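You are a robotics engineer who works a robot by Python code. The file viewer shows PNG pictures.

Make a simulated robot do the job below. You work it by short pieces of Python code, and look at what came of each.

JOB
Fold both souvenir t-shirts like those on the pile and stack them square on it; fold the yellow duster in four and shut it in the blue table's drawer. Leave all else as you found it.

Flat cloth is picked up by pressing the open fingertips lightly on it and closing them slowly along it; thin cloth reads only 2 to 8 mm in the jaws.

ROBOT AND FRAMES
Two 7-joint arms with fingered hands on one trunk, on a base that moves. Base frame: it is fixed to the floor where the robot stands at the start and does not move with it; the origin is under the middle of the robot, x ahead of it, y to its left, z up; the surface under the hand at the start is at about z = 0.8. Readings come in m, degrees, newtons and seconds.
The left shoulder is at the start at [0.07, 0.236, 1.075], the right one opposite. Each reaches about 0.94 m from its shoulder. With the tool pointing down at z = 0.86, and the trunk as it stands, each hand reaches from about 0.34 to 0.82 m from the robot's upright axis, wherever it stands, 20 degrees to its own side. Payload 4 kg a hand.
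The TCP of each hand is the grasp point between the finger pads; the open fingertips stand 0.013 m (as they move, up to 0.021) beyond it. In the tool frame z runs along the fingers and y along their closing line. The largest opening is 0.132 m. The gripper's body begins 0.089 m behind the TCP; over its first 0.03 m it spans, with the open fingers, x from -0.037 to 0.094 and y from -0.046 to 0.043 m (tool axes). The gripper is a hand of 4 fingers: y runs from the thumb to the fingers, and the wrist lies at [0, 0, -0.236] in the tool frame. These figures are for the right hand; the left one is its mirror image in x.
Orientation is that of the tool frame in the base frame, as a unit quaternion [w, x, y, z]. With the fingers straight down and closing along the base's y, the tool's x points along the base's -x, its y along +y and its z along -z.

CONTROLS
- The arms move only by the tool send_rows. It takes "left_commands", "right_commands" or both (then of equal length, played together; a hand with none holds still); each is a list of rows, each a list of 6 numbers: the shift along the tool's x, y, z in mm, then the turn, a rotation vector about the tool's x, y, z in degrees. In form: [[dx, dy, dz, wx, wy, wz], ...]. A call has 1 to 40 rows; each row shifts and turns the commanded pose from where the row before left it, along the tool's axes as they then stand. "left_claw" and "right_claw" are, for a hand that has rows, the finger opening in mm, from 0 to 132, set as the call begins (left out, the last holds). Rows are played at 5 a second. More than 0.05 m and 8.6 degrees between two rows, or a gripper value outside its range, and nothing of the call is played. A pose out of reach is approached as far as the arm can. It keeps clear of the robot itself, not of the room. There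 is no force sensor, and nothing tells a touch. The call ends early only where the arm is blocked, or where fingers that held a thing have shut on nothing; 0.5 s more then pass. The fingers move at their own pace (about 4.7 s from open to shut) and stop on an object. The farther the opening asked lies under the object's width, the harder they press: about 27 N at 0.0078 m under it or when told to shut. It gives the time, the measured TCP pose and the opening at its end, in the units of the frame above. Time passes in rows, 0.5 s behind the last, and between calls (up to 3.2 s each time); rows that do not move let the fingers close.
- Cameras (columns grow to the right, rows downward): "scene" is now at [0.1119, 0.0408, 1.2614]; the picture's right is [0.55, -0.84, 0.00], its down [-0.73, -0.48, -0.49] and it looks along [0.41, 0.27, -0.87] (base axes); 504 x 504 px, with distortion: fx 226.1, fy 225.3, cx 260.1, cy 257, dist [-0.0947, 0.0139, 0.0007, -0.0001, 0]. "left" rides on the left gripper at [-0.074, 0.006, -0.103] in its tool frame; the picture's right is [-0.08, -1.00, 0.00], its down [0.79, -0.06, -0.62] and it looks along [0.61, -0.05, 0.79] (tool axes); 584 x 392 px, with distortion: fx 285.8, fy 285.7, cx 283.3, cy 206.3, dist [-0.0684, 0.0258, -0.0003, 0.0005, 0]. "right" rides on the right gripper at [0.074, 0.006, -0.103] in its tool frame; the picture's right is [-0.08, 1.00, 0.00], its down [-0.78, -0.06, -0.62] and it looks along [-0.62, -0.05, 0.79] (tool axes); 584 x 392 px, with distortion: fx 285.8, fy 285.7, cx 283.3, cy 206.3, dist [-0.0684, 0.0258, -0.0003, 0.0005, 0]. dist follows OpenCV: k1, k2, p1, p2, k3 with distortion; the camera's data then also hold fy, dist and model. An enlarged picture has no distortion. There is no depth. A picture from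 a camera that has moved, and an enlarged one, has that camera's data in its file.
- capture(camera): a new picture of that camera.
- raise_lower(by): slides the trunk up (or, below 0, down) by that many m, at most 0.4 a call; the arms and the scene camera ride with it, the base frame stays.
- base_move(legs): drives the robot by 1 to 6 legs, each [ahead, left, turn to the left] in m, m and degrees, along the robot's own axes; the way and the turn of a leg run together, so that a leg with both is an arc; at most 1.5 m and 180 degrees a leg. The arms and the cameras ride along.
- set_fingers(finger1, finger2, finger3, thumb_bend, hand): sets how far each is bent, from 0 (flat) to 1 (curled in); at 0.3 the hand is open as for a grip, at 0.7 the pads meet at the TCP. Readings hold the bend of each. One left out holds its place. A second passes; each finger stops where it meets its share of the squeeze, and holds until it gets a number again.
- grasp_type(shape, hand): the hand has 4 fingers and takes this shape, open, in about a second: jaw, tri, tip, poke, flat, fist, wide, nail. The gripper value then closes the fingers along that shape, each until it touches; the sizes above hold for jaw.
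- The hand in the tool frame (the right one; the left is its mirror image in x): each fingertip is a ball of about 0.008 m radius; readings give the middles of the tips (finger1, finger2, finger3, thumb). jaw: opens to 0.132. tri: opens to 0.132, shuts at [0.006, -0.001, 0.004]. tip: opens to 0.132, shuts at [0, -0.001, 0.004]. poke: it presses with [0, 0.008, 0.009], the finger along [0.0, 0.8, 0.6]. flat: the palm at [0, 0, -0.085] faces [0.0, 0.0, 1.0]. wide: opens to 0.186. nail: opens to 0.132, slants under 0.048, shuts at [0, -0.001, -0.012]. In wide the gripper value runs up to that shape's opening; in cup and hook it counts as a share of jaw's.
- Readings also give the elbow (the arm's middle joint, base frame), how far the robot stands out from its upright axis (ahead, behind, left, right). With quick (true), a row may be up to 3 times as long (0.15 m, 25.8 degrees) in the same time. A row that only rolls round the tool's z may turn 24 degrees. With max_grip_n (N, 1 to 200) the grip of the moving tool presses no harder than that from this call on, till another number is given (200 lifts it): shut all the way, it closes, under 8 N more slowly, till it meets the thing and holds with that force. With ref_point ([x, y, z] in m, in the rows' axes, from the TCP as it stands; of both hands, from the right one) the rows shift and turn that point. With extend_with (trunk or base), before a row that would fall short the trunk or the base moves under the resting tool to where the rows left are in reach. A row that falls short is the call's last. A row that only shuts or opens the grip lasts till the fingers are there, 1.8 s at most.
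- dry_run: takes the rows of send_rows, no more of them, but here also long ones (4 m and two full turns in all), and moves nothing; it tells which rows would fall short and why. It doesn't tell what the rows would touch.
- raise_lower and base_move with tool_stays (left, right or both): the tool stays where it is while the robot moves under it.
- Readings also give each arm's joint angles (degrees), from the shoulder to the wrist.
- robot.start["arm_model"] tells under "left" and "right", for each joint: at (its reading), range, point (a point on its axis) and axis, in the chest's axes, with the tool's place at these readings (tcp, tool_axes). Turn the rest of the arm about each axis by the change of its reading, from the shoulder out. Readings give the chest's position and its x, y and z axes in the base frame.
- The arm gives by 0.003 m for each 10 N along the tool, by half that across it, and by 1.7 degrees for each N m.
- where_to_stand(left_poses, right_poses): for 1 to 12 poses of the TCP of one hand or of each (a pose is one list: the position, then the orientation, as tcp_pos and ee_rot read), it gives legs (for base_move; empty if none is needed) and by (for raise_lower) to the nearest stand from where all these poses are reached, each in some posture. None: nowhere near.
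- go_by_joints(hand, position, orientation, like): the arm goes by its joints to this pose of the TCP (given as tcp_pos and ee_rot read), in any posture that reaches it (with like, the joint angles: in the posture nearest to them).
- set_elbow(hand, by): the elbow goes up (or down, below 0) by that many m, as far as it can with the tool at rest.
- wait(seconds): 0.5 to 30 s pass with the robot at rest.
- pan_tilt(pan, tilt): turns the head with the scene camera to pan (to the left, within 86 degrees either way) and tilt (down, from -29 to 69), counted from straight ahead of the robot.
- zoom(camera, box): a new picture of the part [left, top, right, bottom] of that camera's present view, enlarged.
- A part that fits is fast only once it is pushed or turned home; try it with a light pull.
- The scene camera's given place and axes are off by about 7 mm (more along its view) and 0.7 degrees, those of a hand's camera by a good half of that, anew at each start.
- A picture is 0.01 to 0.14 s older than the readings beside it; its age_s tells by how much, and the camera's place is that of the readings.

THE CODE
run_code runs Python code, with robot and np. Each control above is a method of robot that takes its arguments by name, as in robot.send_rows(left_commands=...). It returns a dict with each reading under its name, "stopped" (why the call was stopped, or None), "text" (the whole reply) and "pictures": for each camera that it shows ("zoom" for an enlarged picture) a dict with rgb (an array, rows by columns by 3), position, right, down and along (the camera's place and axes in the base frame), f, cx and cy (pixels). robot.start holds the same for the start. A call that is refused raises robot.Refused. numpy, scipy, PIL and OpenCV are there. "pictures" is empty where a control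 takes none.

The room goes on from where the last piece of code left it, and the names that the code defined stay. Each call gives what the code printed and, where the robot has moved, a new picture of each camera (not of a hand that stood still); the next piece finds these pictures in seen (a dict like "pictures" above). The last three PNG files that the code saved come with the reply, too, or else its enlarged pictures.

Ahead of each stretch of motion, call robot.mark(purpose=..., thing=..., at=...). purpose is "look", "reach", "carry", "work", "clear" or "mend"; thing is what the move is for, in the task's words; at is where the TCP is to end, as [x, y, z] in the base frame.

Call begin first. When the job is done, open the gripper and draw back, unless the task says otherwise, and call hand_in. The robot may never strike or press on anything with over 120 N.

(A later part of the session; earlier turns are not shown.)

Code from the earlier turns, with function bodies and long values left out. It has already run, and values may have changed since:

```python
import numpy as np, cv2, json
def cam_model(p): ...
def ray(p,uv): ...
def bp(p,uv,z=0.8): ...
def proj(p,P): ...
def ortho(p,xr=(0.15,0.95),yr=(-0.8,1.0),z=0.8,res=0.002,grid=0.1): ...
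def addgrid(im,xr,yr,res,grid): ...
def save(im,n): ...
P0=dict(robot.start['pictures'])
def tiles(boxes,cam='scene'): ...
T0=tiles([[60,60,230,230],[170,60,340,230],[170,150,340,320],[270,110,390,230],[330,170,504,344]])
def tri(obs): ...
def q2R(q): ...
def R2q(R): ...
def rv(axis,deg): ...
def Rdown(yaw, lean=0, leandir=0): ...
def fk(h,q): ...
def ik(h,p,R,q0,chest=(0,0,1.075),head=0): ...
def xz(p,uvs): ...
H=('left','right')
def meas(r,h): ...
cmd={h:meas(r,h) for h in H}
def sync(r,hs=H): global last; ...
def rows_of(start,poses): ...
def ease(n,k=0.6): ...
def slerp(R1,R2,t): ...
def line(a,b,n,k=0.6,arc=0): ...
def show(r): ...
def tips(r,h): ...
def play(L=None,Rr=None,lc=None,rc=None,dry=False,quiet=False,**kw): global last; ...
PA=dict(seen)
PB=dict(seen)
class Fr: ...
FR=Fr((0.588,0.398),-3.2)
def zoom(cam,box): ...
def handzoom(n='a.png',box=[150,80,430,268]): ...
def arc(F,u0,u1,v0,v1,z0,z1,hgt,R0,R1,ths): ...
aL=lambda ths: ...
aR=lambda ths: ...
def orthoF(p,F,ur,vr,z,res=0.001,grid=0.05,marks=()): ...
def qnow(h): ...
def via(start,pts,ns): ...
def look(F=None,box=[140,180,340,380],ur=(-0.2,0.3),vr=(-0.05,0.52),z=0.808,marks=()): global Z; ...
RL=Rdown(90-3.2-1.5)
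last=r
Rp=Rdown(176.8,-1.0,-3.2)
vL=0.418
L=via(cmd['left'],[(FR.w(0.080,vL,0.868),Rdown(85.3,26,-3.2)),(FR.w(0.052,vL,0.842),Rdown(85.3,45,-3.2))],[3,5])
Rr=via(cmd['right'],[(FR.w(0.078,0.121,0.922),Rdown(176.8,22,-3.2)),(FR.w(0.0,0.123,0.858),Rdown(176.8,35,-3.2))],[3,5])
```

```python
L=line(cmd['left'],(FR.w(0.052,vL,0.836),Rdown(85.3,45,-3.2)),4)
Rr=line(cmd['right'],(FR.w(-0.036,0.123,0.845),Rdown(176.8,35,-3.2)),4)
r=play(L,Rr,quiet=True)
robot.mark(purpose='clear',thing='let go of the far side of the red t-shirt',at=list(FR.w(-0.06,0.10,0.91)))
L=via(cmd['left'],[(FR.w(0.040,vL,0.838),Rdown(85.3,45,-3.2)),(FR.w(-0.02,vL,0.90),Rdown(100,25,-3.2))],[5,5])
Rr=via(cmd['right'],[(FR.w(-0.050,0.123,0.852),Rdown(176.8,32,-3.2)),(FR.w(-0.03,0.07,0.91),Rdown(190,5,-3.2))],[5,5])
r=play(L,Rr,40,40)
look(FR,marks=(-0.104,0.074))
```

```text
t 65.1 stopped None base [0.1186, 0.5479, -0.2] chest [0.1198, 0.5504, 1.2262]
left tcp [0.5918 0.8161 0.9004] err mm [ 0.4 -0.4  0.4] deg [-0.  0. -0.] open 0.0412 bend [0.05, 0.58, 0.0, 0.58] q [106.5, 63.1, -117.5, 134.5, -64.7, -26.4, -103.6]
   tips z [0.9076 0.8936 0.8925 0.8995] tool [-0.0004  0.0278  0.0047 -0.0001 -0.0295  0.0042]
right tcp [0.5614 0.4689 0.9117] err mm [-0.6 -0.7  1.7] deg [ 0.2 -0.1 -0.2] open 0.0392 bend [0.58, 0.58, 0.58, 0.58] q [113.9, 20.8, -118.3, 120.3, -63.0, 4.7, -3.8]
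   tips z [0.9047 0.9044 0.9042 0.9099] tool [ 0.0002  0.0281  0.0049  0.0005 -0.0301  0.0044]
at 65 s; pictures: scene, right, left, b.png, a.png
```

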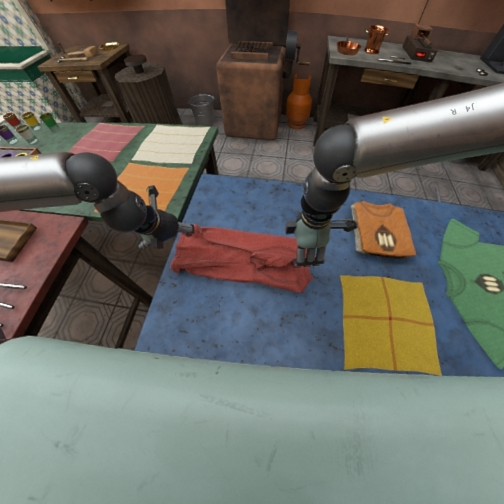

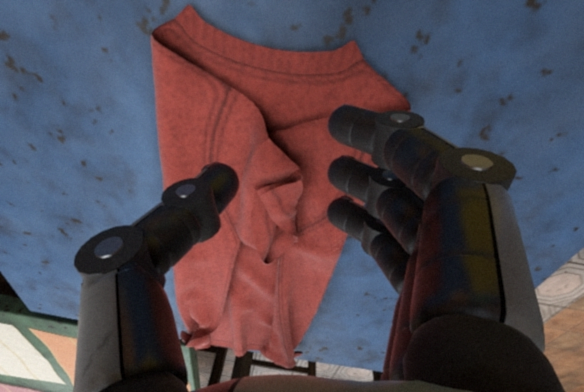

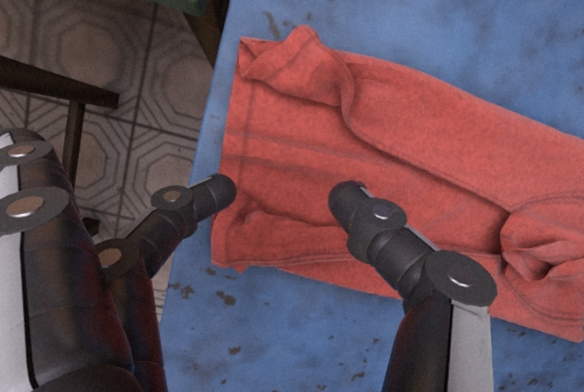

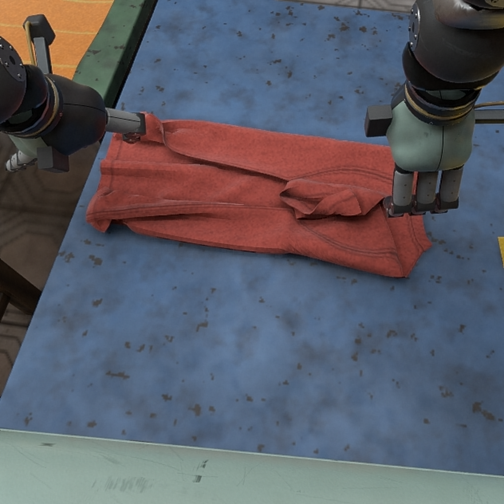

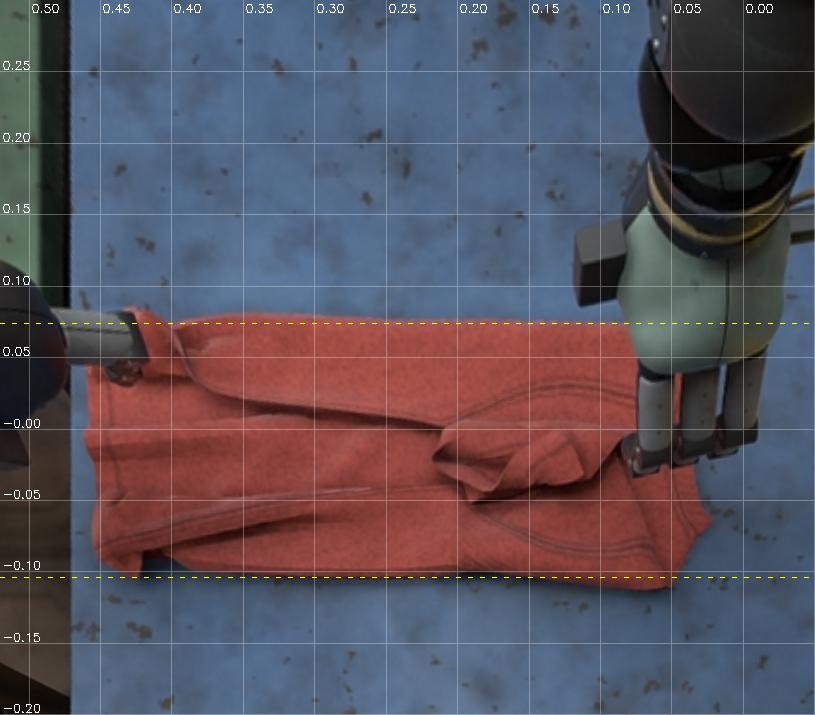

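```python
PE=dict(seen)
za=zoom('scene',[235,235,315,315]);zb=zoom('right',[170,60,440,300]);zc=zoom('left',[200,10,400,145])
save(za['rgb'],'a.png');save(zb['rgb'],'b.png');save(zc['rgb'],'c.png')
```

```text
at 65 s; pictures: a.png, b.png, c.png
```

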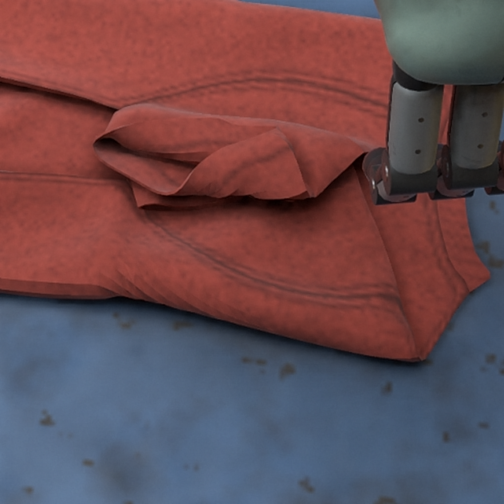

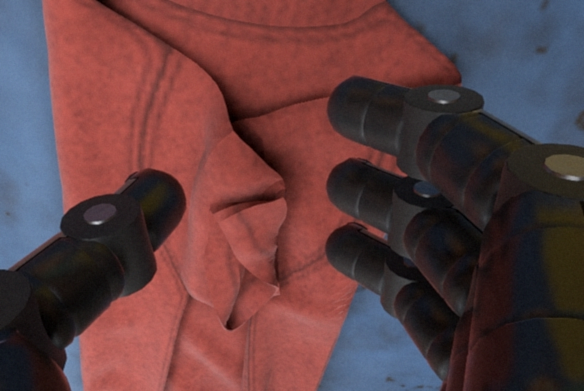

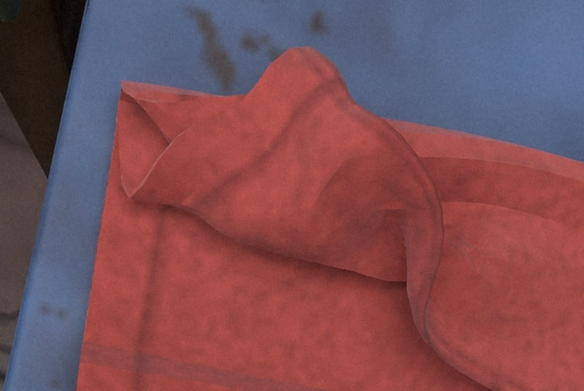

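```python
def T(obs,F=FR,name=''):
    X,e=tri(obs);print(name,'uv',F.uv(X)[0].round(4),'z',round(X[2],4),'res',np.round(e,4));return X
T([(za,(280,128)),(zb,(213,212))],name='cuff tip')
T([(za,(310,197)),(zb,(285,194))],name='cuff corner')
T([(za,(94,145)),(zb,(230,329))],name='cuff low')
T([(za,(365,153)),(zb,(233,128))],name='top edge')
T([(za,(420,360)),(zb,(460,78))],name='near shoulder')
T([(za,(490,277)),(PE['right'],(354,40))],name='near collar')
T([(Z,(147,112)),(zc,(300,47))],name='far hem corner')
T([(Z,(106,232)),(PE['left'],(243,271))],name='near hem corner')
save(np.vstack([orthoF(PE['right'],FR,(-0.14,0.12),(-0.02,0.50),0.81,0.0006),orthoF(PE['left'],FR,(-0.14,0.12),(-0.02,0.50),0.81,0.0006)]),'a.png')
```

```text
cuff tip uv [-0.01    0.1276] z 0.8279 res [0.0008 0.0008]
cuff corner uv [-0.0441  0.1103] z 0.8262 res [0.0012 0.0012]
cuff low uv [-0.0295  0.2155] z 0.8257 res [0.0018 0.0018]
top edge uv [-0.0136  0.0851] z 0.8191 res [0.0002 0.0002]
near shoulder uv [-0.1102  0.0504] z 0.8031 res [0.0009 0.0009]
near collar uv [-0.0596  0.0173] z 0.7936 res [0.0014 0.0014]
far hem corner uv [0.0845 0.423 ] z 0.809 res [0.0006 0.0006]
near hem corner uv [-0.1038  0.4186] z 0.8103 res [0.0017 0.0017]
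at 65 s; pictures: a.png
```

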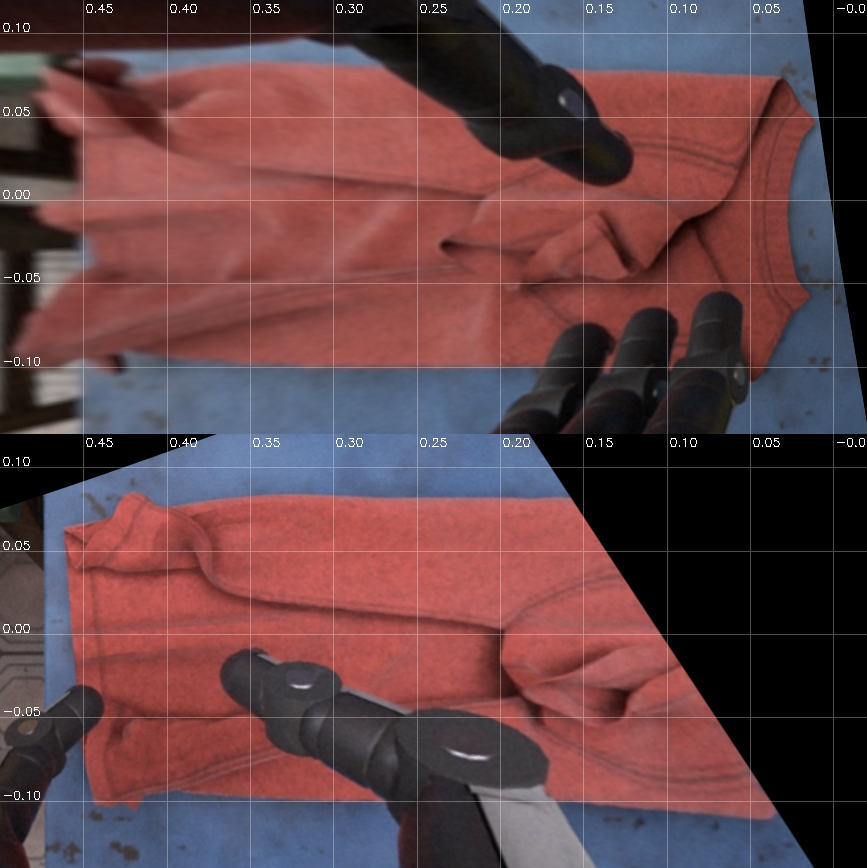

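```python
zp=zoom('scene',[340,185,430,275]);save(cv2.resize(zp['rgb'],None,fx=2,fy=2,interpolation=cv2.INTER_CUBIC),'a.png')
save(cv2.resize(PA['left']['rgb'][120:330,430:584],None,fx=4,fy=4,interpolation=cv2.INTER_CUBIC),'b.png')
W=Fr((0,0),0)
save(np.hstack([ortho(p,(0.55,0.9),(0.03,0.35),z=0.838,res=0.0007,grid=0.05) for p in (zp,T0[3],PA['scene'])]),'c.png')
```

```text
at 65 s; pictures: a.png, b.png, c.png
```

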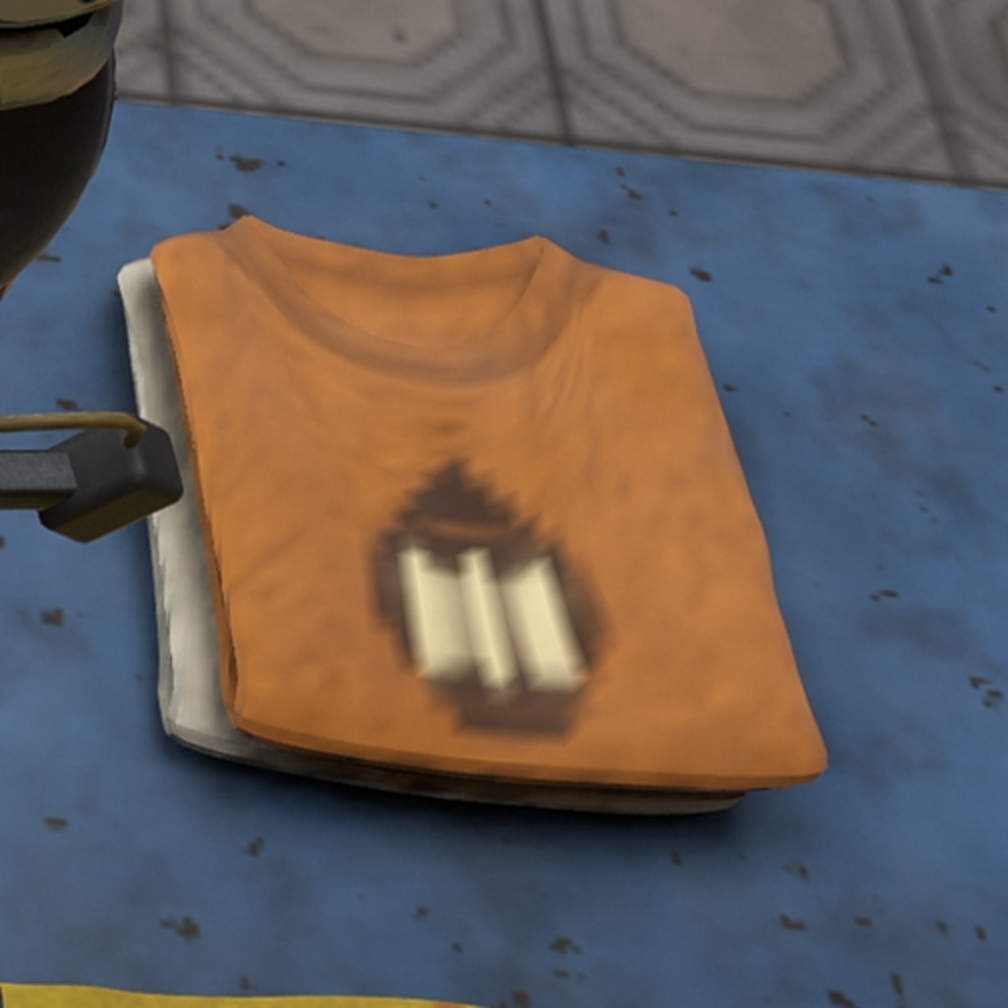

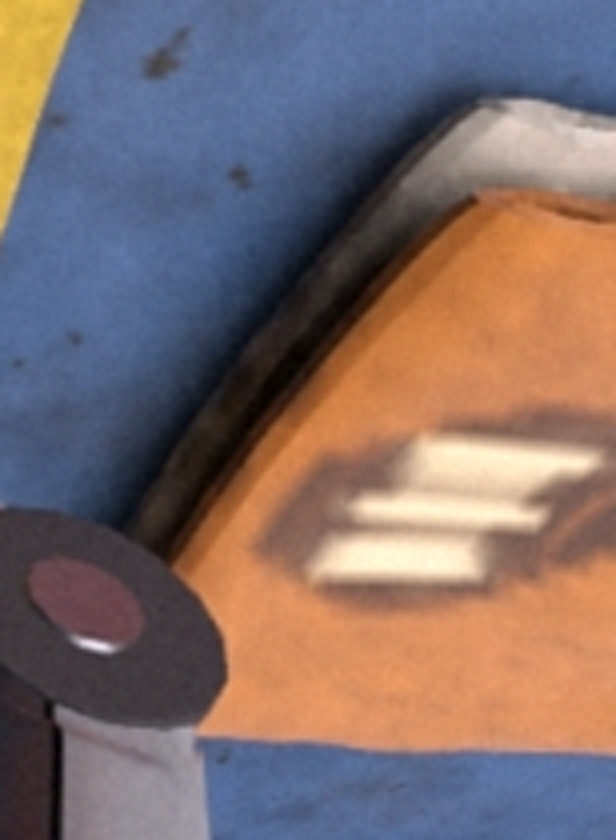

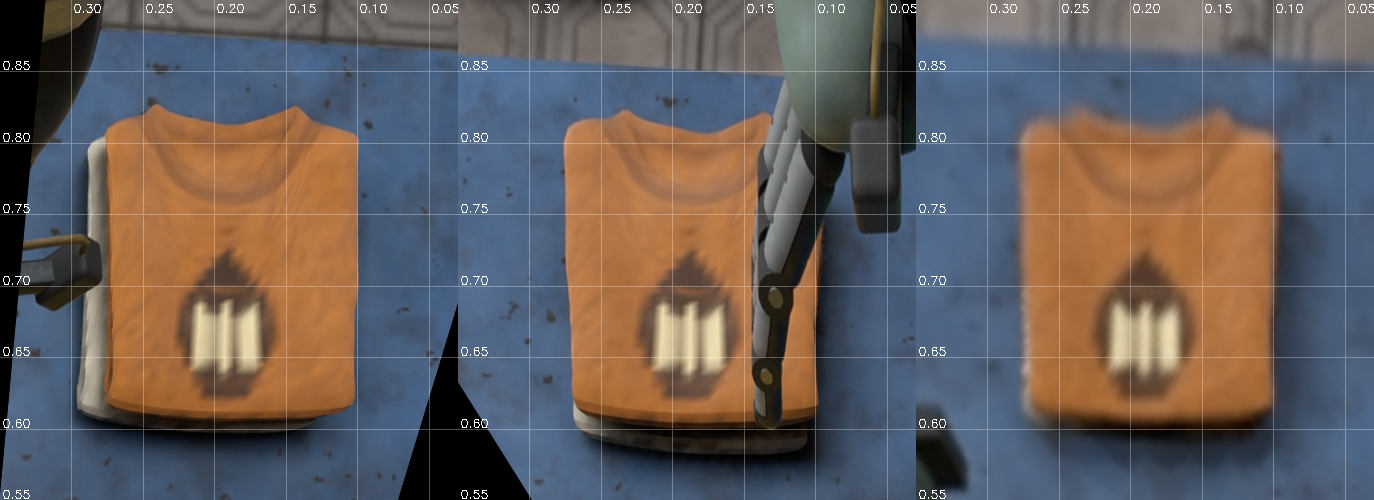

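```python
def Rg(yaw,tilt=0,roll=0):
    # tilt>0: wrist goes to the thumb's side; roll>0: wrist goes to the tool's +x side
    R=Rdown(yaw);return R@rv([1,0,0],-tilt)@rv([0,1,0],-roll)
print(Rg(270,30,0)[:,2],Rg(270,0,10)[:,2],Rg(270)[:,0])
def segd(a,b,c,d):
    t=np.linspace(0,1,15)[:,None];P=a+(b-a)*t;Q=c+(d-c)*t
    return np.min(np.linalg.norm(P[:,None]-Q[None],axis=2))
def test(stand,poses,cz=1.225,q0=None,verbose=True):
    q={h:qnow(h) for h in H} if q0 is None else dict(q0);worst=0;out=[]
    for name,pl,pr in poses:
        s=name;pts={}
        for h,p in (('left',pl),('right',pr)):
            if p is None: continue
            q[h],e,a=ik(h,p[0],p[1],q[h],(stand[0],stand[1],cz),stand[2]);pts[h]=fk(h,q[h]);worst=max(worst,e+2*a)
            s+=f' | {h[0]} {q[h].round(0)} e{e:.0f} a{a:.0f}'
        if len(pts)==2:
            A,B=pts['left'][2],pts['right'][2]
            s+=' d %.3f'%min(segd(A[i],A[j],B[k],B[l]) for i,j in ((1,3),(3,5),(5,6)) for k,l in ((1,3),(3,5),(5,6)))
        out.append(s)
    if verbose: print(stand,cz,'worst',round(worst,1));print('\n'.join(out))
    return worst
y0=270-3.2
poses=[('pick',(FR.w(-0.075,0.44,0.817),Rg(y0,0,-12)),(FR.w(0.05,0.44,0.817),Rg(y0,0,5))),
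('top',(FR.w(-0.075,0.24,1.0),Rg(y0,-20,-12)),(FR.w(0.05,0.24,1.0),Rg(y0,-20,5))),
('place',(FR.w(-0.075,0.06,0.84),Rg(y0,-45,-12)),(FR.w(0.05,0.06,0.84),Rg(y0,-45,5))),
('fold',(FR.w(-0.078,0.235,0.82),Rg(y0,35,-12)),(FR.w(0.054,0.235,0.82),Rg(y0,35,5))),
('hang',(FR.w(-0.078,0.05,1.08),Rg(y0,0,-12)),(FR.w(0.054,0.05,1.08),Rg(y0,0,5)))]
for st in ((0.12,0.55,0),(0.10,0.56,15),(0.10,0.56,30),(0.05,0.64,0),(0.14,0.50,25)):
    test(st,poses)
```

```text
[-0.    -0.5   -0.866] [-0.1736  0.     -0.9848] [ 1. -0.  0.]
(0.12, 0.55, 0) 1.225 worst 98.9
pick | l [  85.   66. -107.  128.  -67.  -24.   54.] e0 a0 | r [  81.  -23.  -97.   43.  -72.    0. -110.] e63 a12 d 0.163
top | l [ 136.    2. -120.  127.  -66.   19.  108.] e0 a0 | r [ 111.   10. -109.   86.  -55.   29.  -93.] e0 a0 d 0.179
place | l [ 102.  -23. -120.   91.  -84.   10.  100.] e64 a17 | r [  75.   49.  -96.   94.  -43.   23. -131.] e0 a0 d 0.201
fold | l [ 48.  60. -74. 127. -47. -17.  48.] e0 a0 | r [  93.  -23. -126.   54.  -84.   20. -102.] e58 a14 d 0.173
hang | l [ 137.   -3. -103.  110.  -62.   28.  113.] e0 a0 | r [ 134.   15. -128.   94.  -65.   46. -104.] e0 a0 d 0.156
(0.1, 0.56, 15) 1.225 worst 151.4
pick | l [  92.   39. -112.  113.  -63.  -16.   53.] e0 a0 | r [  95.  -23. -143.   41.  -45.   45.  -81.] e15 a3 d 0.172
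top | l [ 133.  -12. -115.  109.  -67.   21.   94.] e0 a0 | r [ 112.   33. -110.   99.  -59.   23.  -91.] e0 a0 d 0.179
place | l [  97.  -23. -112.   90.  -84.   -5.   86.] e99 a26 | r [  63.   71.  -84.  102.  -43.   22. -132.] e0 a0 d 0.253
fold | l [ 65.  37. -87. 112. -49. -10.  48.] e0 a0 | r [  92.  -22. -147.   45.  -84.   41. -104.] e17 a5 d 0.167
hang | l [ 137.  -18. -101.   93.  -61.   31.  100.] e0 a0 | r [ 140.   35. -134.  104.  -72.   40. -103.] e0 a0 d 0.167
(0.1, 0.56, 30) 1.225 worst 193.8
pick | l [  92.   18. -112.   99.  -61.  -10.   46.] e0 a0 | r [  93.   -1. -123.   51.  -65.   27.  -91.] e0 a0 d 0.179
top | l [ 124.  -23. -104.   95.  -79.   15.   79.] e0 a0 | r [ 115.   56. -110.  113.  -65.   18.  -87.] e0 a0 d 0.179
place | l [  86.  -23. -105.   90.  -84.  -25.   71.] e127 a33 | r [   1.   97.  -39.  112.  -19.   26. -126.] e0 a0 d 0.290
fold | l [ 70.  18. -93.  99. -50.  -3.  44.] e0 a0 | r [-66. 147.  45. 106. -70.  18. -80.] e105 a20 d 0.238
hang | l [140. -23. -95.  92. -54.  30.  95.] e24 a4 | r [-15. 135.  17. 118. -65.  41. -99.] e0 a0 d 0.192
(0.05, 0.64, 0) 1.225 worst 142.6
pick | l [  93.   44. -114.  116.  -64.  -18.   66.] e0 a0 | r [  92.  -23. -128.   41.  -55.   32. -102.] e46 a9 d 0.152
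top | l [ 131.  -11. -121.  101.  -68.   25.   97.] e0 a0 | r [ 111.   15. -115.   76.  -57.   37. -108.] e0 a0 d 0.151
place | l [  97.  -23. -116.   76.  -84.    1.   86.] e94 a24 | r [  84.   45. -110.   74.  -42.   42. -139.] e0 a0 d 0.249
fold | l [ 61.  41. -83. 112. -48. -17.  55.] e0 a0 | r [  91.  -23. -137.   41.  -84.   25. -116.] e45 a10 d 0.153
hang | l [ 134.  -19. -109.   81.  -63.   34.  100.] e0 a0 | r [ 131.   15. -139.   78.  -67.   51. -124.] e0 a0 d 0.111
(0.14, 0.5, 25) 1.225 worst 150.4
pick | l [  91.   38. -111.  110.  -62.  -14.   42.] e0 a0 | r [  94.  -23. -147.   38.  -46.   50.  -73.] e0 a0 d 0.177
top | l [ 134.  -11. -112.  116.  -66.   16.   91.] e0 a0 | r [ 112.   40. -108.  110.  -60.   16.  -78.] e0 a0 d 0.179
place | l [  98.  -23. -111.   99.  -84.   -9.   86.] e99 a26 | r [  34.   83.  -61.  118.  -35.   12. -126.] e0 a0 d 0.251
fold | l [ 67.  36. -90. 111. -50.  -4.  42.] e0 a0 | r [  93.  -19. -147.   49.  -84.   45.  -96.] e9 a2 d 0.178
hang | l [139. -15. -95. 104. -59.  28. 100.] e0 a0 | r [ 145.   45. -131.  118.  -75.   37.  -88.] e0 a0 d 0.186
at 65 s; pictures: none, as the robot has not moved
```

```python
show(last)
def az(p,uvs):
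    c,v=ray(p,uvs);return c[:2],np.degrees(np.arctan2(v[:,1],v[:,0])).round(1)
print(az(PB['left'],[(0,200),(78,150),(0,115),(66,97)]));print(az(PB['right'],[(452,75),(584,147),(460,55),(584,110)]))
print(az(P0['left'],[(385,205),(420,290),(584,350),(490,240)]))
poses=[('pick',(FR.w(-0.075,0.44,0.817),Rg(y0,0,-10)),(FR.w(0.05,0.44,0.817),Rg(y0,0,3))),
('top',(FR.w(-0.075,0.24,1.0),Rg(y0,-10,-10)),(FR.w(0.05,0.24,1.0),Rg(y0,-10,3))),
('place',(FR.w(-0.075,0.06,0.84),Rg(y0,-20,-10)),(FR.w(0.05,0.06,0.84),Rg(y0,-20,3))),
('fold',(FR.w(-0.078,0.235,0.82),Rg(y0,25,-10)),(FR.w(0.054,0.235,0.82),Rg(y0,25,3)))]
res=[]
for x in (0.12,0.17,0.22):
  for y in (0.35,0.43,0.51):
    for hd in (10,25,40):
        res.append((test((x,y,hd),poses,verbose=False),x,y,hd))
for a in sorted(res)[:10]: print(np.round(a,2))
```

```text
t 65.1 stopped None base [0.1186, 0.5479, -0.2] chest [0.1198, 0.5504, 1.2262]
left tcp [0.5918 0.8161 0.9004] err mm [ 0.4 -0.4  0.4] deg [-0.  0. -0.] open 0.0412 bend [0.05, 0.58, 0.0, 0.58] q [106.5, 63.1, -117.5, 134.5, -64.7, -26.4, -103.6]
   tips z [0.9076 0.8936 0.8925 0.8995] tool [-0.0004  0.0278  0.0047 -0.0001 -0.0295  0.0042]
right tcp [0.5614 0.4689 0.9117] err mm [-0.6 -0.7  1.7] deg [ 0.2 -0.1 -0.2] open 0.0392 bend [0.58, 0.58, 0.58, 0.58] q [113.9, 20.8, -118.3, 120.3, -63.0, 4.7, -3.8]
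   tips z [0.9047 0.9044 0.9042 0.9099] tool [ 0.0002  0.0281  0.0049  0.0005 -0.0301  0.0044]
(array([0.457 , 0.9234]), array([-145.4, -143.7, -156.5, -154.2]))
(array([0.364 , 0.4419]), array([152.8, 152.8, 158.5, 157.7]))
(array([0.3923, 0.4692]), array([-145.3, -145.8, -128.7, -129.2]))
[18.16  0.22  0.35 40.  ]
[26.9   0.17  0.35 40.  ]
[30.98  0.22  0.43 25.  ]
[38.96  0.17  0.43 25.  ]
[41.81  0.22  0.51 10.  ]
[42.88  0.12  0.35 40.  ]
[47.86  0.12  0.43 25.  ]
[52.23  0.17  0.51 10.  ]
[61.63  0.17  0.43 40.  ]
[61.74  0.22  0.43 40.  ]
at 65 s; pictures: none, as the robot has not moved
```

```python
pk=('pick',(FR.w(-0.075,0.44,0.817),Rg(y0,0,-12)),(FR.w(0.05,0.44,0.817),Rg(y0,0,3)))
tp=('top',(FR.w(-0.075,0.24,1.0),Rg(y0,-10,-12)),(FR.w(0.05,0.24,1.0),Rg(y0,-10,3)))
pl=('place',(FR.w(-0.075,0.06,0.845),Rg(y0,-20,-12)),(FR.w(0.05,0.06,0.845),Rg(y0,-20,3)))
fo=('fold',(FR.w(-0.078,0.228,0.82),Rg(y0,30,-12)),(FR.w(0.056,0.228,0.82),Rg(y0,30,3)))
hg=('hang',(FR.w(-0.078,0.05,1.06),Rg(y0,0,-12)),(FR.w(0.056,0.05,1.06),Rg(y0,0,3)))
test((0.14,0.52,30),[pk,tp]);test((0.14,0.52,-8),[tp,pl]);test((0.14,0.42,3),[tp,pl]);test((0.14,0.52,22),[fo,hg]);test((0.14,0.52,30),[fo,hg]);test((0.17,0.42,35),[pk,tp,fo,hg])
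```

```text
(0.14, 0.52, 30) 1.225 worst 0.0
pick | l [  92.   28. -112.  107.  -61.  -13.   43.] e0 a0 | r [  92.   -7. -122.   51.  -65.   24.  -85.] e0 a0 d 0.172
top | l [ 130.   -8. -108.  114.  -62.   15.   87.] e0 a0 | r [ 121.   40. -117.  113.  -65.   20.  -73.] e0 a0 d 0.172
(0.14, 0.52, -8) 1.225 worst 0.2
top | l [ 122.   31. -104.  144.  -84.   11.  113.] e0 a0 | r [ 116.  -14. -113.   72.  -58.   37.  -92.] e0 a0 d 0.164
place | l [ 109.  -18. -122.  106.  -72.    9.  121.] e0 a0 | r [  92.   22. -108.   93.  -55.   11. -112.] e0 a0 d 0.168
(0.14, 0.42, 3) 1.225 worst 0.0
top | l [ 136.   34. -124.  142.  -69.    8.   92.] e0 a0 | r [ 115.  -16. -115.   65.  -58.   38.  -85.] e0 a0 d 0.172
place | l [ 110.  -15. -123.  114.  -71.    1.  115.] e0 a0 | r [  90.   24. -106.   98.  -55.    5. -100.] e0 a0 d 0.172
(0.14, 0.52, 22) 1.225 worst 0.0
fold | l [ 70.  34. -93. 115. -52. -12.  50.] e0 a0 | r [  98.  -17. -146.   59.  -75.   43.  -89.] e0 a0 d 0.181
hang | l [137. -17. -97. 103. -59.  26. 103.] e0 a0 | r [ 141.   45. -130.  119.  -74.   33.  -89.] e0 a0 d 0.181
(0.14, 0.52, 30) 1.225 worst 0.5
fold | l [ 73.  24. -96. 109. -52.  -8.  47.] e0 a0 | r [ 100.   -4. -142.   72.  -73.   36.  -81.] e0 a0 d 0.181
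hang | l [138. -23. -94.  98. -58.  27.  98.] e0 a0 | r [ 148.   57. -134.  125.  -81.   31.  -88.] e0 a0 d 0.175
(0.17, 0.42, 35) 1.225 worst 0.0
pick | l [  90.   35. -109.  101.  -61.   -9.   26.] e0 a0 | r [  90.  -23. -147.   29.  -52.   50.  -72.] e0 a0 d 0.172
top | l [ 129.    4. -111.  121.  -62.   10.   77.] e0 a0 | r [ 120.   31. -115.  108.  -62.   19.  -63.] e0 a0 d 0.172
fold | l [ 75.  32. -97. 108. -52.   1.  36.] e0 a0 | r [  97.  -14. -147.   57.  -75.   48.  -81.] e0 a0 d 0.181
hang | l [136. -11. -94. 113. -58.  23.  94.] e0 a0 | r [ 143.   49. -127.  127.  -75.   32.  -71.] e0 a0 d 0.181
at 65 s; pictures: none, as the robot has not moved
```

```python
def base_to(x,y,hd,**kw):
    bx,by,bh=last['robot x, y, heading'];dh=hd-bh
    # a leg's way and turn run together (an arc): aim the way along the mean heading
    m=np.radians(bh+dh/2);k=1.0 if abs(dh)<0.5 else np.radians(dh)/2/np.sin(np.radians(dh)/2)
    d=np.array([x-bx,y-by]);a=k*(d@[np.cos(m),np.sin(m)]);l=k*(d@[-np.sin(m),np.cos(m)])
    r=robot.base_move(legs=[[float(a),float(l),float(dh)]],**kw);sync(r)
    print('base',r['robot x, y, heading'],r['stopped']);return r
robot.mark(purpose='reach',thing='the hem corners of the red t-shirt',at=list(FR.w(0.05,0.44,0.817)))
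r=robot.grasp_type(shape='tip',hand='right');last=r
r=base_to(0.14,0.52,28);show(r)
RLp=Rg(y0,0,-12);RRp=Rg(y0,0,3)
L=line(cmd['left'],(FR.w(-0.076,0.432,0.86),RLp),22,k=0.4);Rr=line(cmd['right'],(FR.w(0.050,0.436,0.86),RRp),22,k=0.4)
d=play(L,Rr,dry=True)
print(np.abs(np.array(rows_of(cmd['left'],L)))[:,3:].max(0))
```

```text
base [0.1338, 0.5206, 27.5] None
t 67.8 stopped None base [0.1338, 0.5206, 27.5] chest [0.1394, 0.523, 1.2262]
left tcp [0.4317 0.979  0.9008] err mm [0. 0. 0.] deg [0. 0. 0.] open 0.0412 bend [0.0, 0.58, 0.0, 0.58] q [106.4, 63.1, -117.5, 134.5, -64.7, -26.5, -103.6]
   tips z [0.9114 0.894  0.8928 0.8999] tool [-0.0004  0.0278  0.0047 -0.0001 -0.0295  0.0042]
right tcp [0.5681 0.6578 0.9122] err mm [0. 0. 0.] deg [0. 0. 0.] open 0.1313 bend [0.02, 0.3, 0.0, 0.31] q [113.9, 20.7, -118.2, 120.1, -63.2, 4.9, -3.8]
   tips z [0.9163 0.9001 0.9152 0.914 ] tool [ 0.0001  0.074   0.0059  0.0004 -0.0756  0.0046]
every row is in reach
left fingertips at the last pose, as now bent (base frame): [[0.505, 0.733, 0.867], [0.535, 0.806, 0.855], [0.55, 0.73, 0.876], [0.538, 0.864, 0.856]]
right fingertips at the last pose, as now bent (base frame): [[0.68, 0.729, 0.871], [0.657, 0.758, 0.854], [0.634, 0.73, 0.873], [0.666, 0.907, 0.856]]
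[0.9639 0.5184 7.5685]
at 68 s; pictures: scene, right, left
```

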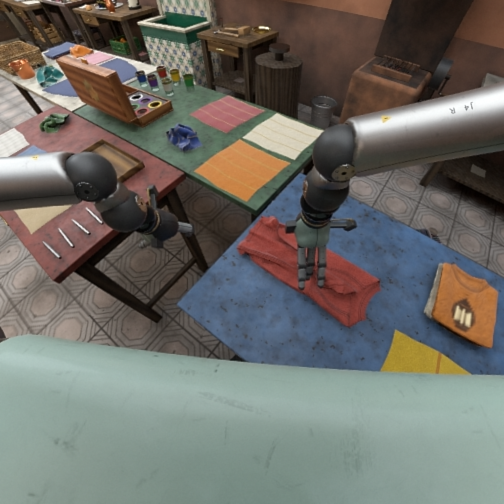

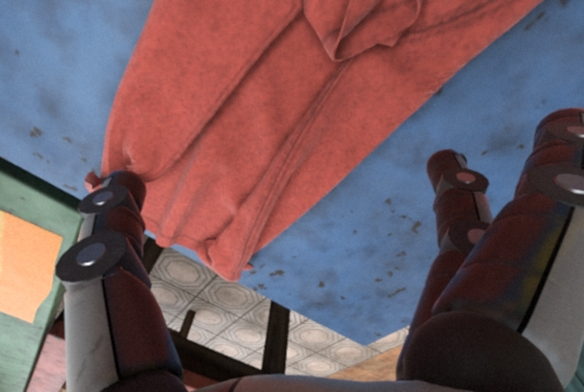

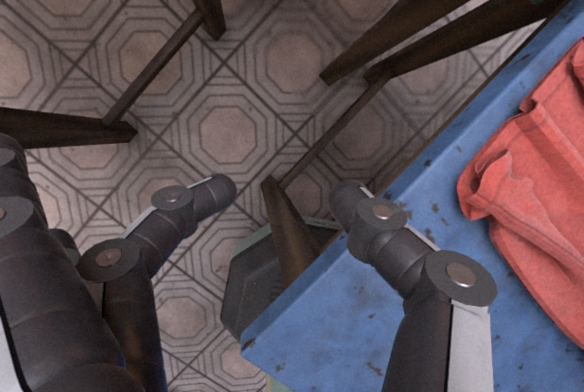

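```python
r=play(L,Rr,36,36)
print(tips(r,'left')[[1,3]],tips(r,'right')[[1,3]])
def ov(h,P,col=(0,255,255)):
    im=seen[h]['rgb'].copy()
    for p in proj(seen[h],P): cv2.circle(im,(int(p[0]),int(p[1])),4,col,1)
    return im
```

```text
t 73.4 stopped None base [0.1338, 0.5207, 27.5] chest [0.1408, 0.5238, 1.2262]
left tcp [0.5358 0.8347 0.8599] err mm [-0.4  1.1 -0.1] deg [ 0.1  0.2 -0. ] open 0.0353 bend [0.0, 0.59, 0.07, 0.59] q [93.5, 31.5, -105.1, 112.8, -68.9, -11.6, 48.7]
   tips z [0.8663 0.8545 0.8695 0.8566] tool [-0.0001  0.0257  0.0055  0.     -0.0268  0.0034]
right tcp [0.6619 0.8317 0.8603] err mm [-0.4  1.2  0.3] deg [-0.1 -0.2 -0.2] open 0.0367 bend [0.02, 0.59, 0.04, 0.59] q [102.0, -8.5, -129.7, 59.2, -57.5, 33.1, -76.1]
   tips z [0.8701 0.8553 0.8704 0.8576] tool [-0.0007  0.0261  0.0051  0.0002 -0.0281  0.0027]
[[0.5354 0.809  0.8545]
 [0.538  0.8614 0.8566]] [[0.6594 0.8057 0.8553]
 [0.6637 0.8597 0.8576]]
at 73 s; pictures: scene, right, left
```

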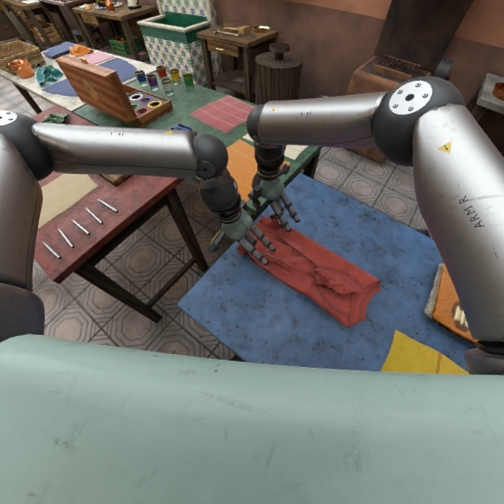

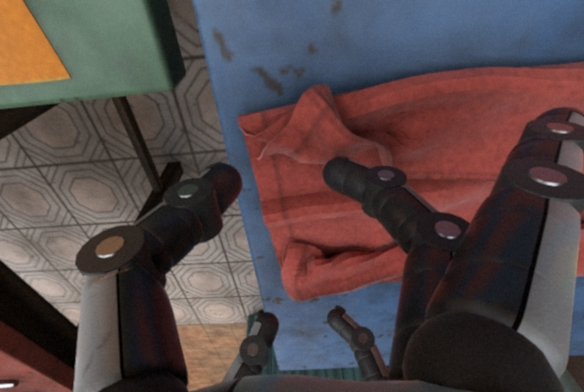

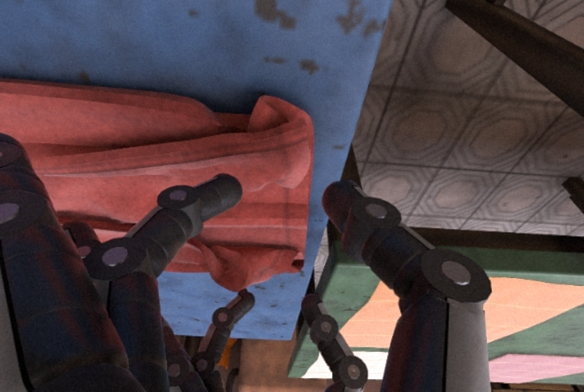

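```python
save(np.hstack([orthoF(seen[h],FR,(-0.14,0.12),(0.30,0.52),0.807,0.0004,0.02) for h in H]),'a.png')
print(FR.uv(bp(seen['left'],[(313,130),(307,200),(304,255),(352,150)],0.805)));print(FR.uv(bp(seen['right'],[(238,116),(256,185),(280,275),(215,105)],0.805)))
```

```text
[[-0.0739  0.4506]
 [-0.0127  0.4556]
 [ 0.0663  0.4638]
 [-0.0616  0.4768]]
[[ 0.0644  0.4606]
 [ 0.0151  0.4573]
 [-0.088   0.4504]
 [ 0.072   0.4722]]
at 73 s; pictures: a.png
```

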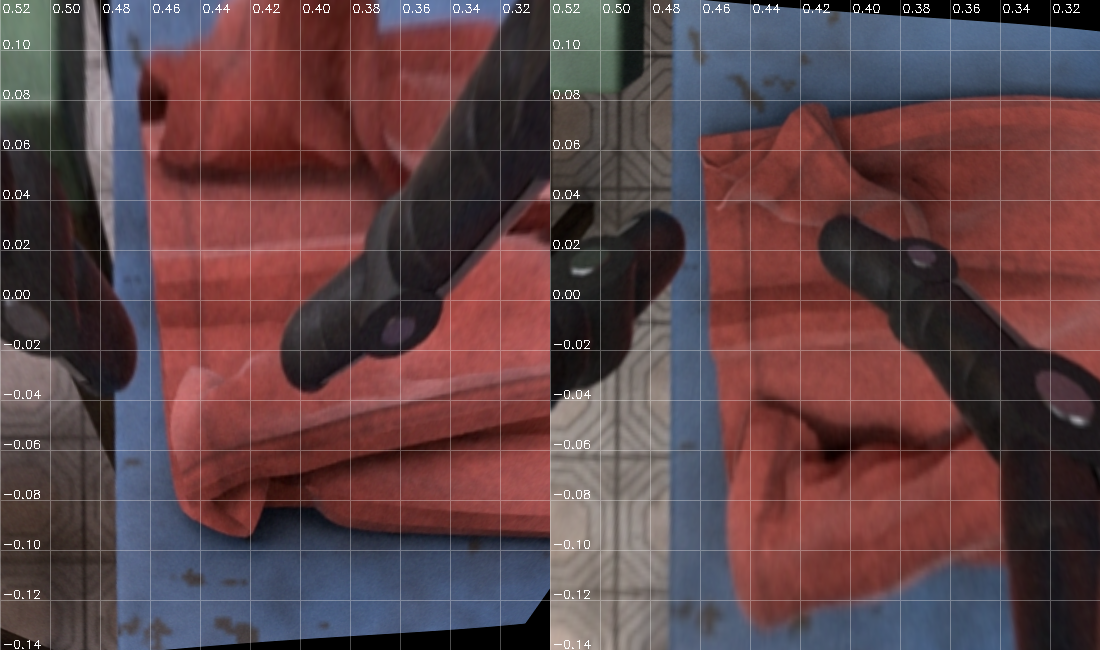

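```python
RLp=Rg(y0,2,-12);RRp=Rg(y0,2,3)
gL=(-0.069,0.422);gR=(0.053,0.428)
r=play(line(cmd['left'],(FR.w(*gL,0.8165),RLp),5,k=0.9),line(cmd['right'],(FR.w(*gR,0.8170),RRp),5,k=0.9))
handzoom()
```

```text
t 74.8 stopped None base [0.1338, 0.5207, 27.5] chest [0.1395, 0.523, 1.2253]
left tcp [0.5416 0.8236 0.8189] err mm [-1.1  0.4  2.4] deg [-0.1 -0.2 -0. ] open 0.0358 bend [0.0, 0.6, 0.07, 0.59] q [88.4, 30.5, -106.4, 108.8, -63.9, -14.3, 44.9]
   tips z [0.829  0.8148 0.8323 0.8146] tool [-0.0003  0.0247  0.005   0.     -0.0268  0.0034]
right tcp [0.6645 0.8245 0.8204] err mm [-0.3  2.1  3.4] deg [-0.  0.  0.] open 0.0375 bend [0.02, 0.6, 0.01, 0.59] q [94.1, -10.1, -126.4, 49.8, -64.2, 29.2, -84.7]
   tips z [0.8335 0.8174 0.8376 0.8167] tool [ 0.0005  0.0258  0.0039  0.0002 -0.0281  0.0027]
at 75 s; pictures: scene, right, left, a.png
```

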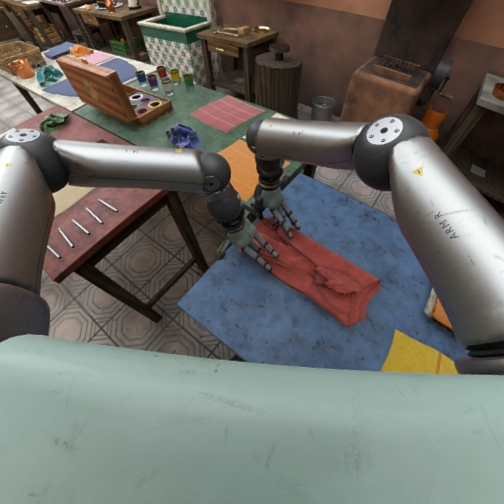

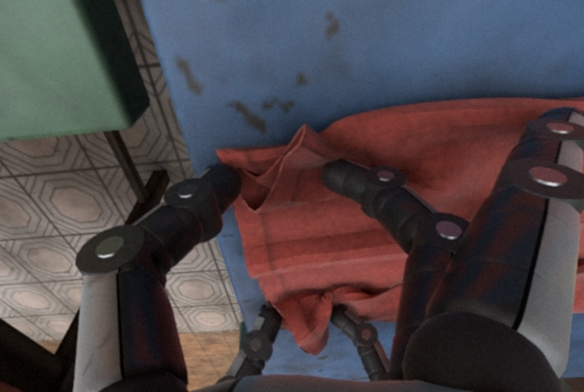

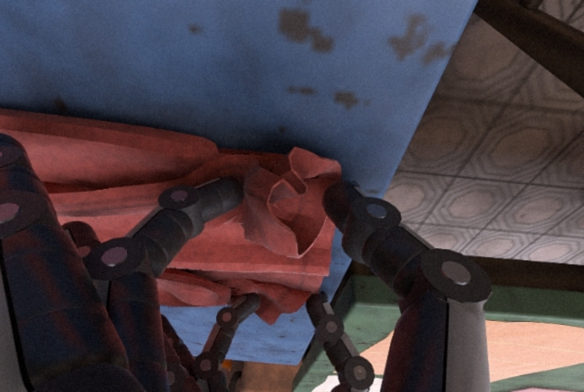

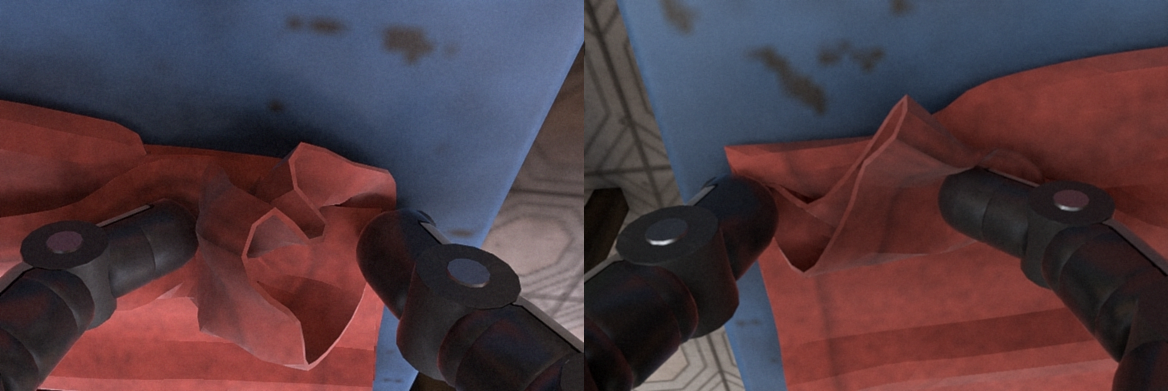

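```python
robot.mark(purpose='work',thing='fold the hem of the red t-shirt up to the collar',at=list(FR.w(0.053,0.06,0.845)))
L=[(FR.w(gL[0],gL[1]-0.016*min(1,i/7),0.8165),RLp) for i in range(1,10)]
Rr=[(FR.w(gR[0],gR[1]-0.016*min(1,i/7),0.8175),RRp) for i in range(1,10)]
L+=via(L[-1],[(FR.w(gL[0],0.400,0.826),RLp),(FR.w(gL[0],0.345,0.880),Rg(y0,-3,-12))],[1,4])
Rr+=via(Rr[-1],[(FR.w(gR[0],0.406,0.827),RRp),(FR.w(gR[0],0.350,0.881),Rg(y0,-3,3))],[1,4])
r=play(L,Rr,0,0)
handzoom();save(zoom('scene',[210,170,400,360])['rgb'],'b.png')
```

```text
t 78.4 stopped None base [0.1338, 0.5207, 27.5] chest [0.1412, 0.5235, 1.2273]
left tcp [0.5385 0.7471 0.8792] err mm [ 0.1  0.8 -0.8] deg [-0.   0.1  0.1] open 0.0 bend [0.21, 0.69, 0.17, 0.7] q [99.1, 15.7, -107.4, 114.7, -70.9, -10.5, 66.5]
   tips z [0.8685 0.8741 0.8805 0.8766] tool [ 0.0002  0.0094  0.0048  0.0001 -0.0082  0.0031]
right tcp [0.6604 0.7459 0.8811] err mm [-0.1  1.4  0.1] deg [0.  0.1 0.1] open 0.007 bend [0.26, 0.71, 0.19, 0.68] q [103.1, 13.1, -117.0, 84.4, -63.4, 17.1, -76.9]
   tips z [0.8725 0.8777 0.8759 0.879 ] tool [-0.0002  0.0072  0.003   0.0004 -0.0115  0.0027]
at 79 s; pictures: scene, right, left, a.png, b.png
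```

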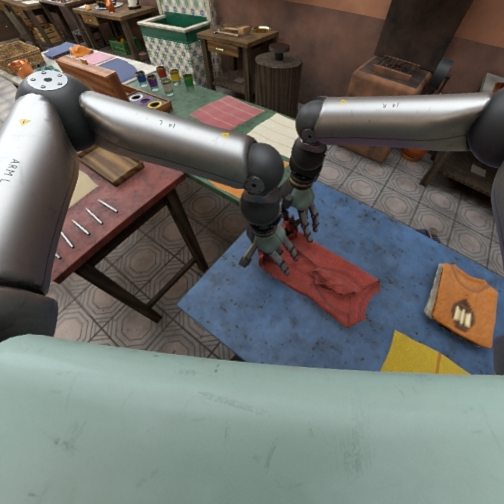

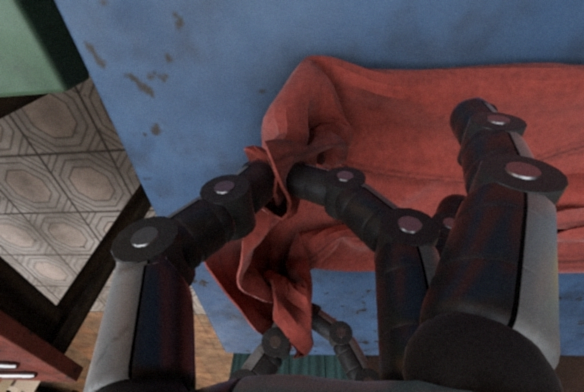

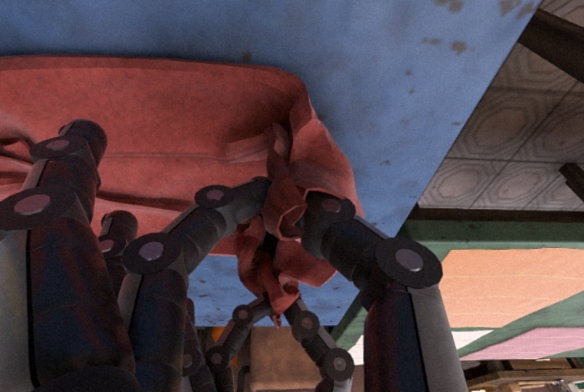

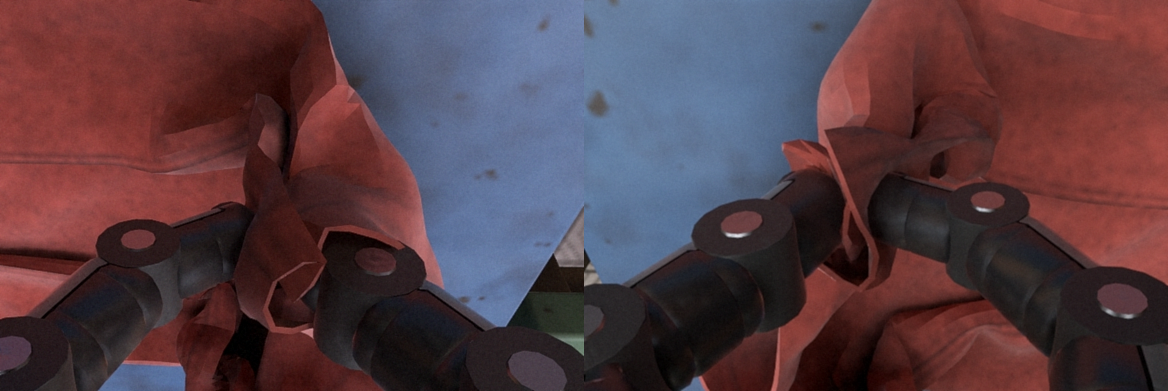

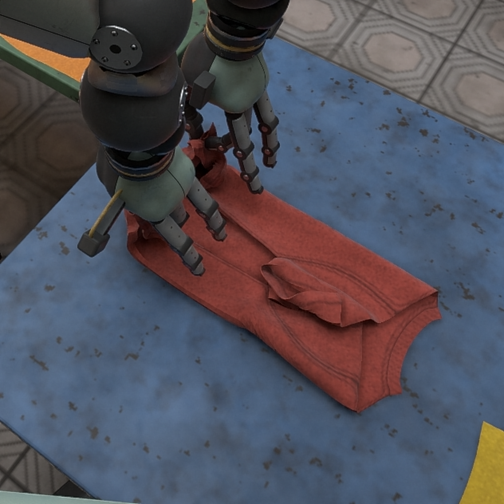

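```python
uL,uR=-0.078,0.061
L=line(cmd['left'],(FR.w(uL,0.225,0.985),Rg(y0,-10,-12)),8);Rr=line(cmd['right'],(FR.w(uR,0.228,0.986),Rg(y0,-10,3)),8)
r=play(L,Rr,quiet=True)
r=base_to(0.14,0.47,0,tool_stays='both');show(r)
L=line(cmd['left'],(FR.w(uL,0.105,0.880),Rg(y0,-20,-12)),8);Rr=line(cmd['right'],(FR.w(uR,0.108,0.881),Rg(y0,-20,3)),8)
d=play(L,Rr,dry=True)
save(zoom('scene',[100,150,330,380])['rgb'],'b.png')
```

```text
base [0.1442, 0.4696, 0.3] None
t 89.6 stopped None base [0.1442, 0.4696, 0.3] chest [0.1475, 0.4702, 1.2255]
left tcp [0.5225 0.6275 0.9844] err mm [0. 0. 0.] deg [0. 0. 0.] open 0.0 bend [0.27, 0.69, 0.27, 0.7] q [125.7, 26.1, -111.6, 142.8, -75.6, 7.3, 107.0]
   tips z [0.9626 0.9782 0.9732 0.9829] tool [ 0.0002  0.0094  0.0048  0.0001 -0.0082  0.0031]
right tcp [0.6613 0.6238 0.9865] err mm [0. 0. 0.] deg [0. 0. 0.] open 0.007 bend [0.27, 0.71, 0.19, 0.68] q [111.9, -7.5, -109.1, 74.9, -62.9, 29.4, -88.8]
   tips z [0.9679 0.9823 0.9709 0.9859] tool [-0.0002  0.0072  0.003   0.0004 -0.0115  0.0027]
every row is in reach
left fingertips at the last pose, as now bent (base frame): [[0.49, 0.438, 0.845], [0.517, 0.498, 0.872], [0.535, 0.432, 0.855], [0.517, 0.515, 0.879]]
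right fingertips at the last pose, as now bent (base frame): [[0.673, 0.428, 0.849], [0.654, 0.495, 0.876], [0.627, 0.425, 0.852], [0.655, 0.512, 0.882]]
at 90 s; pictures: scene, right, left, b.png
```

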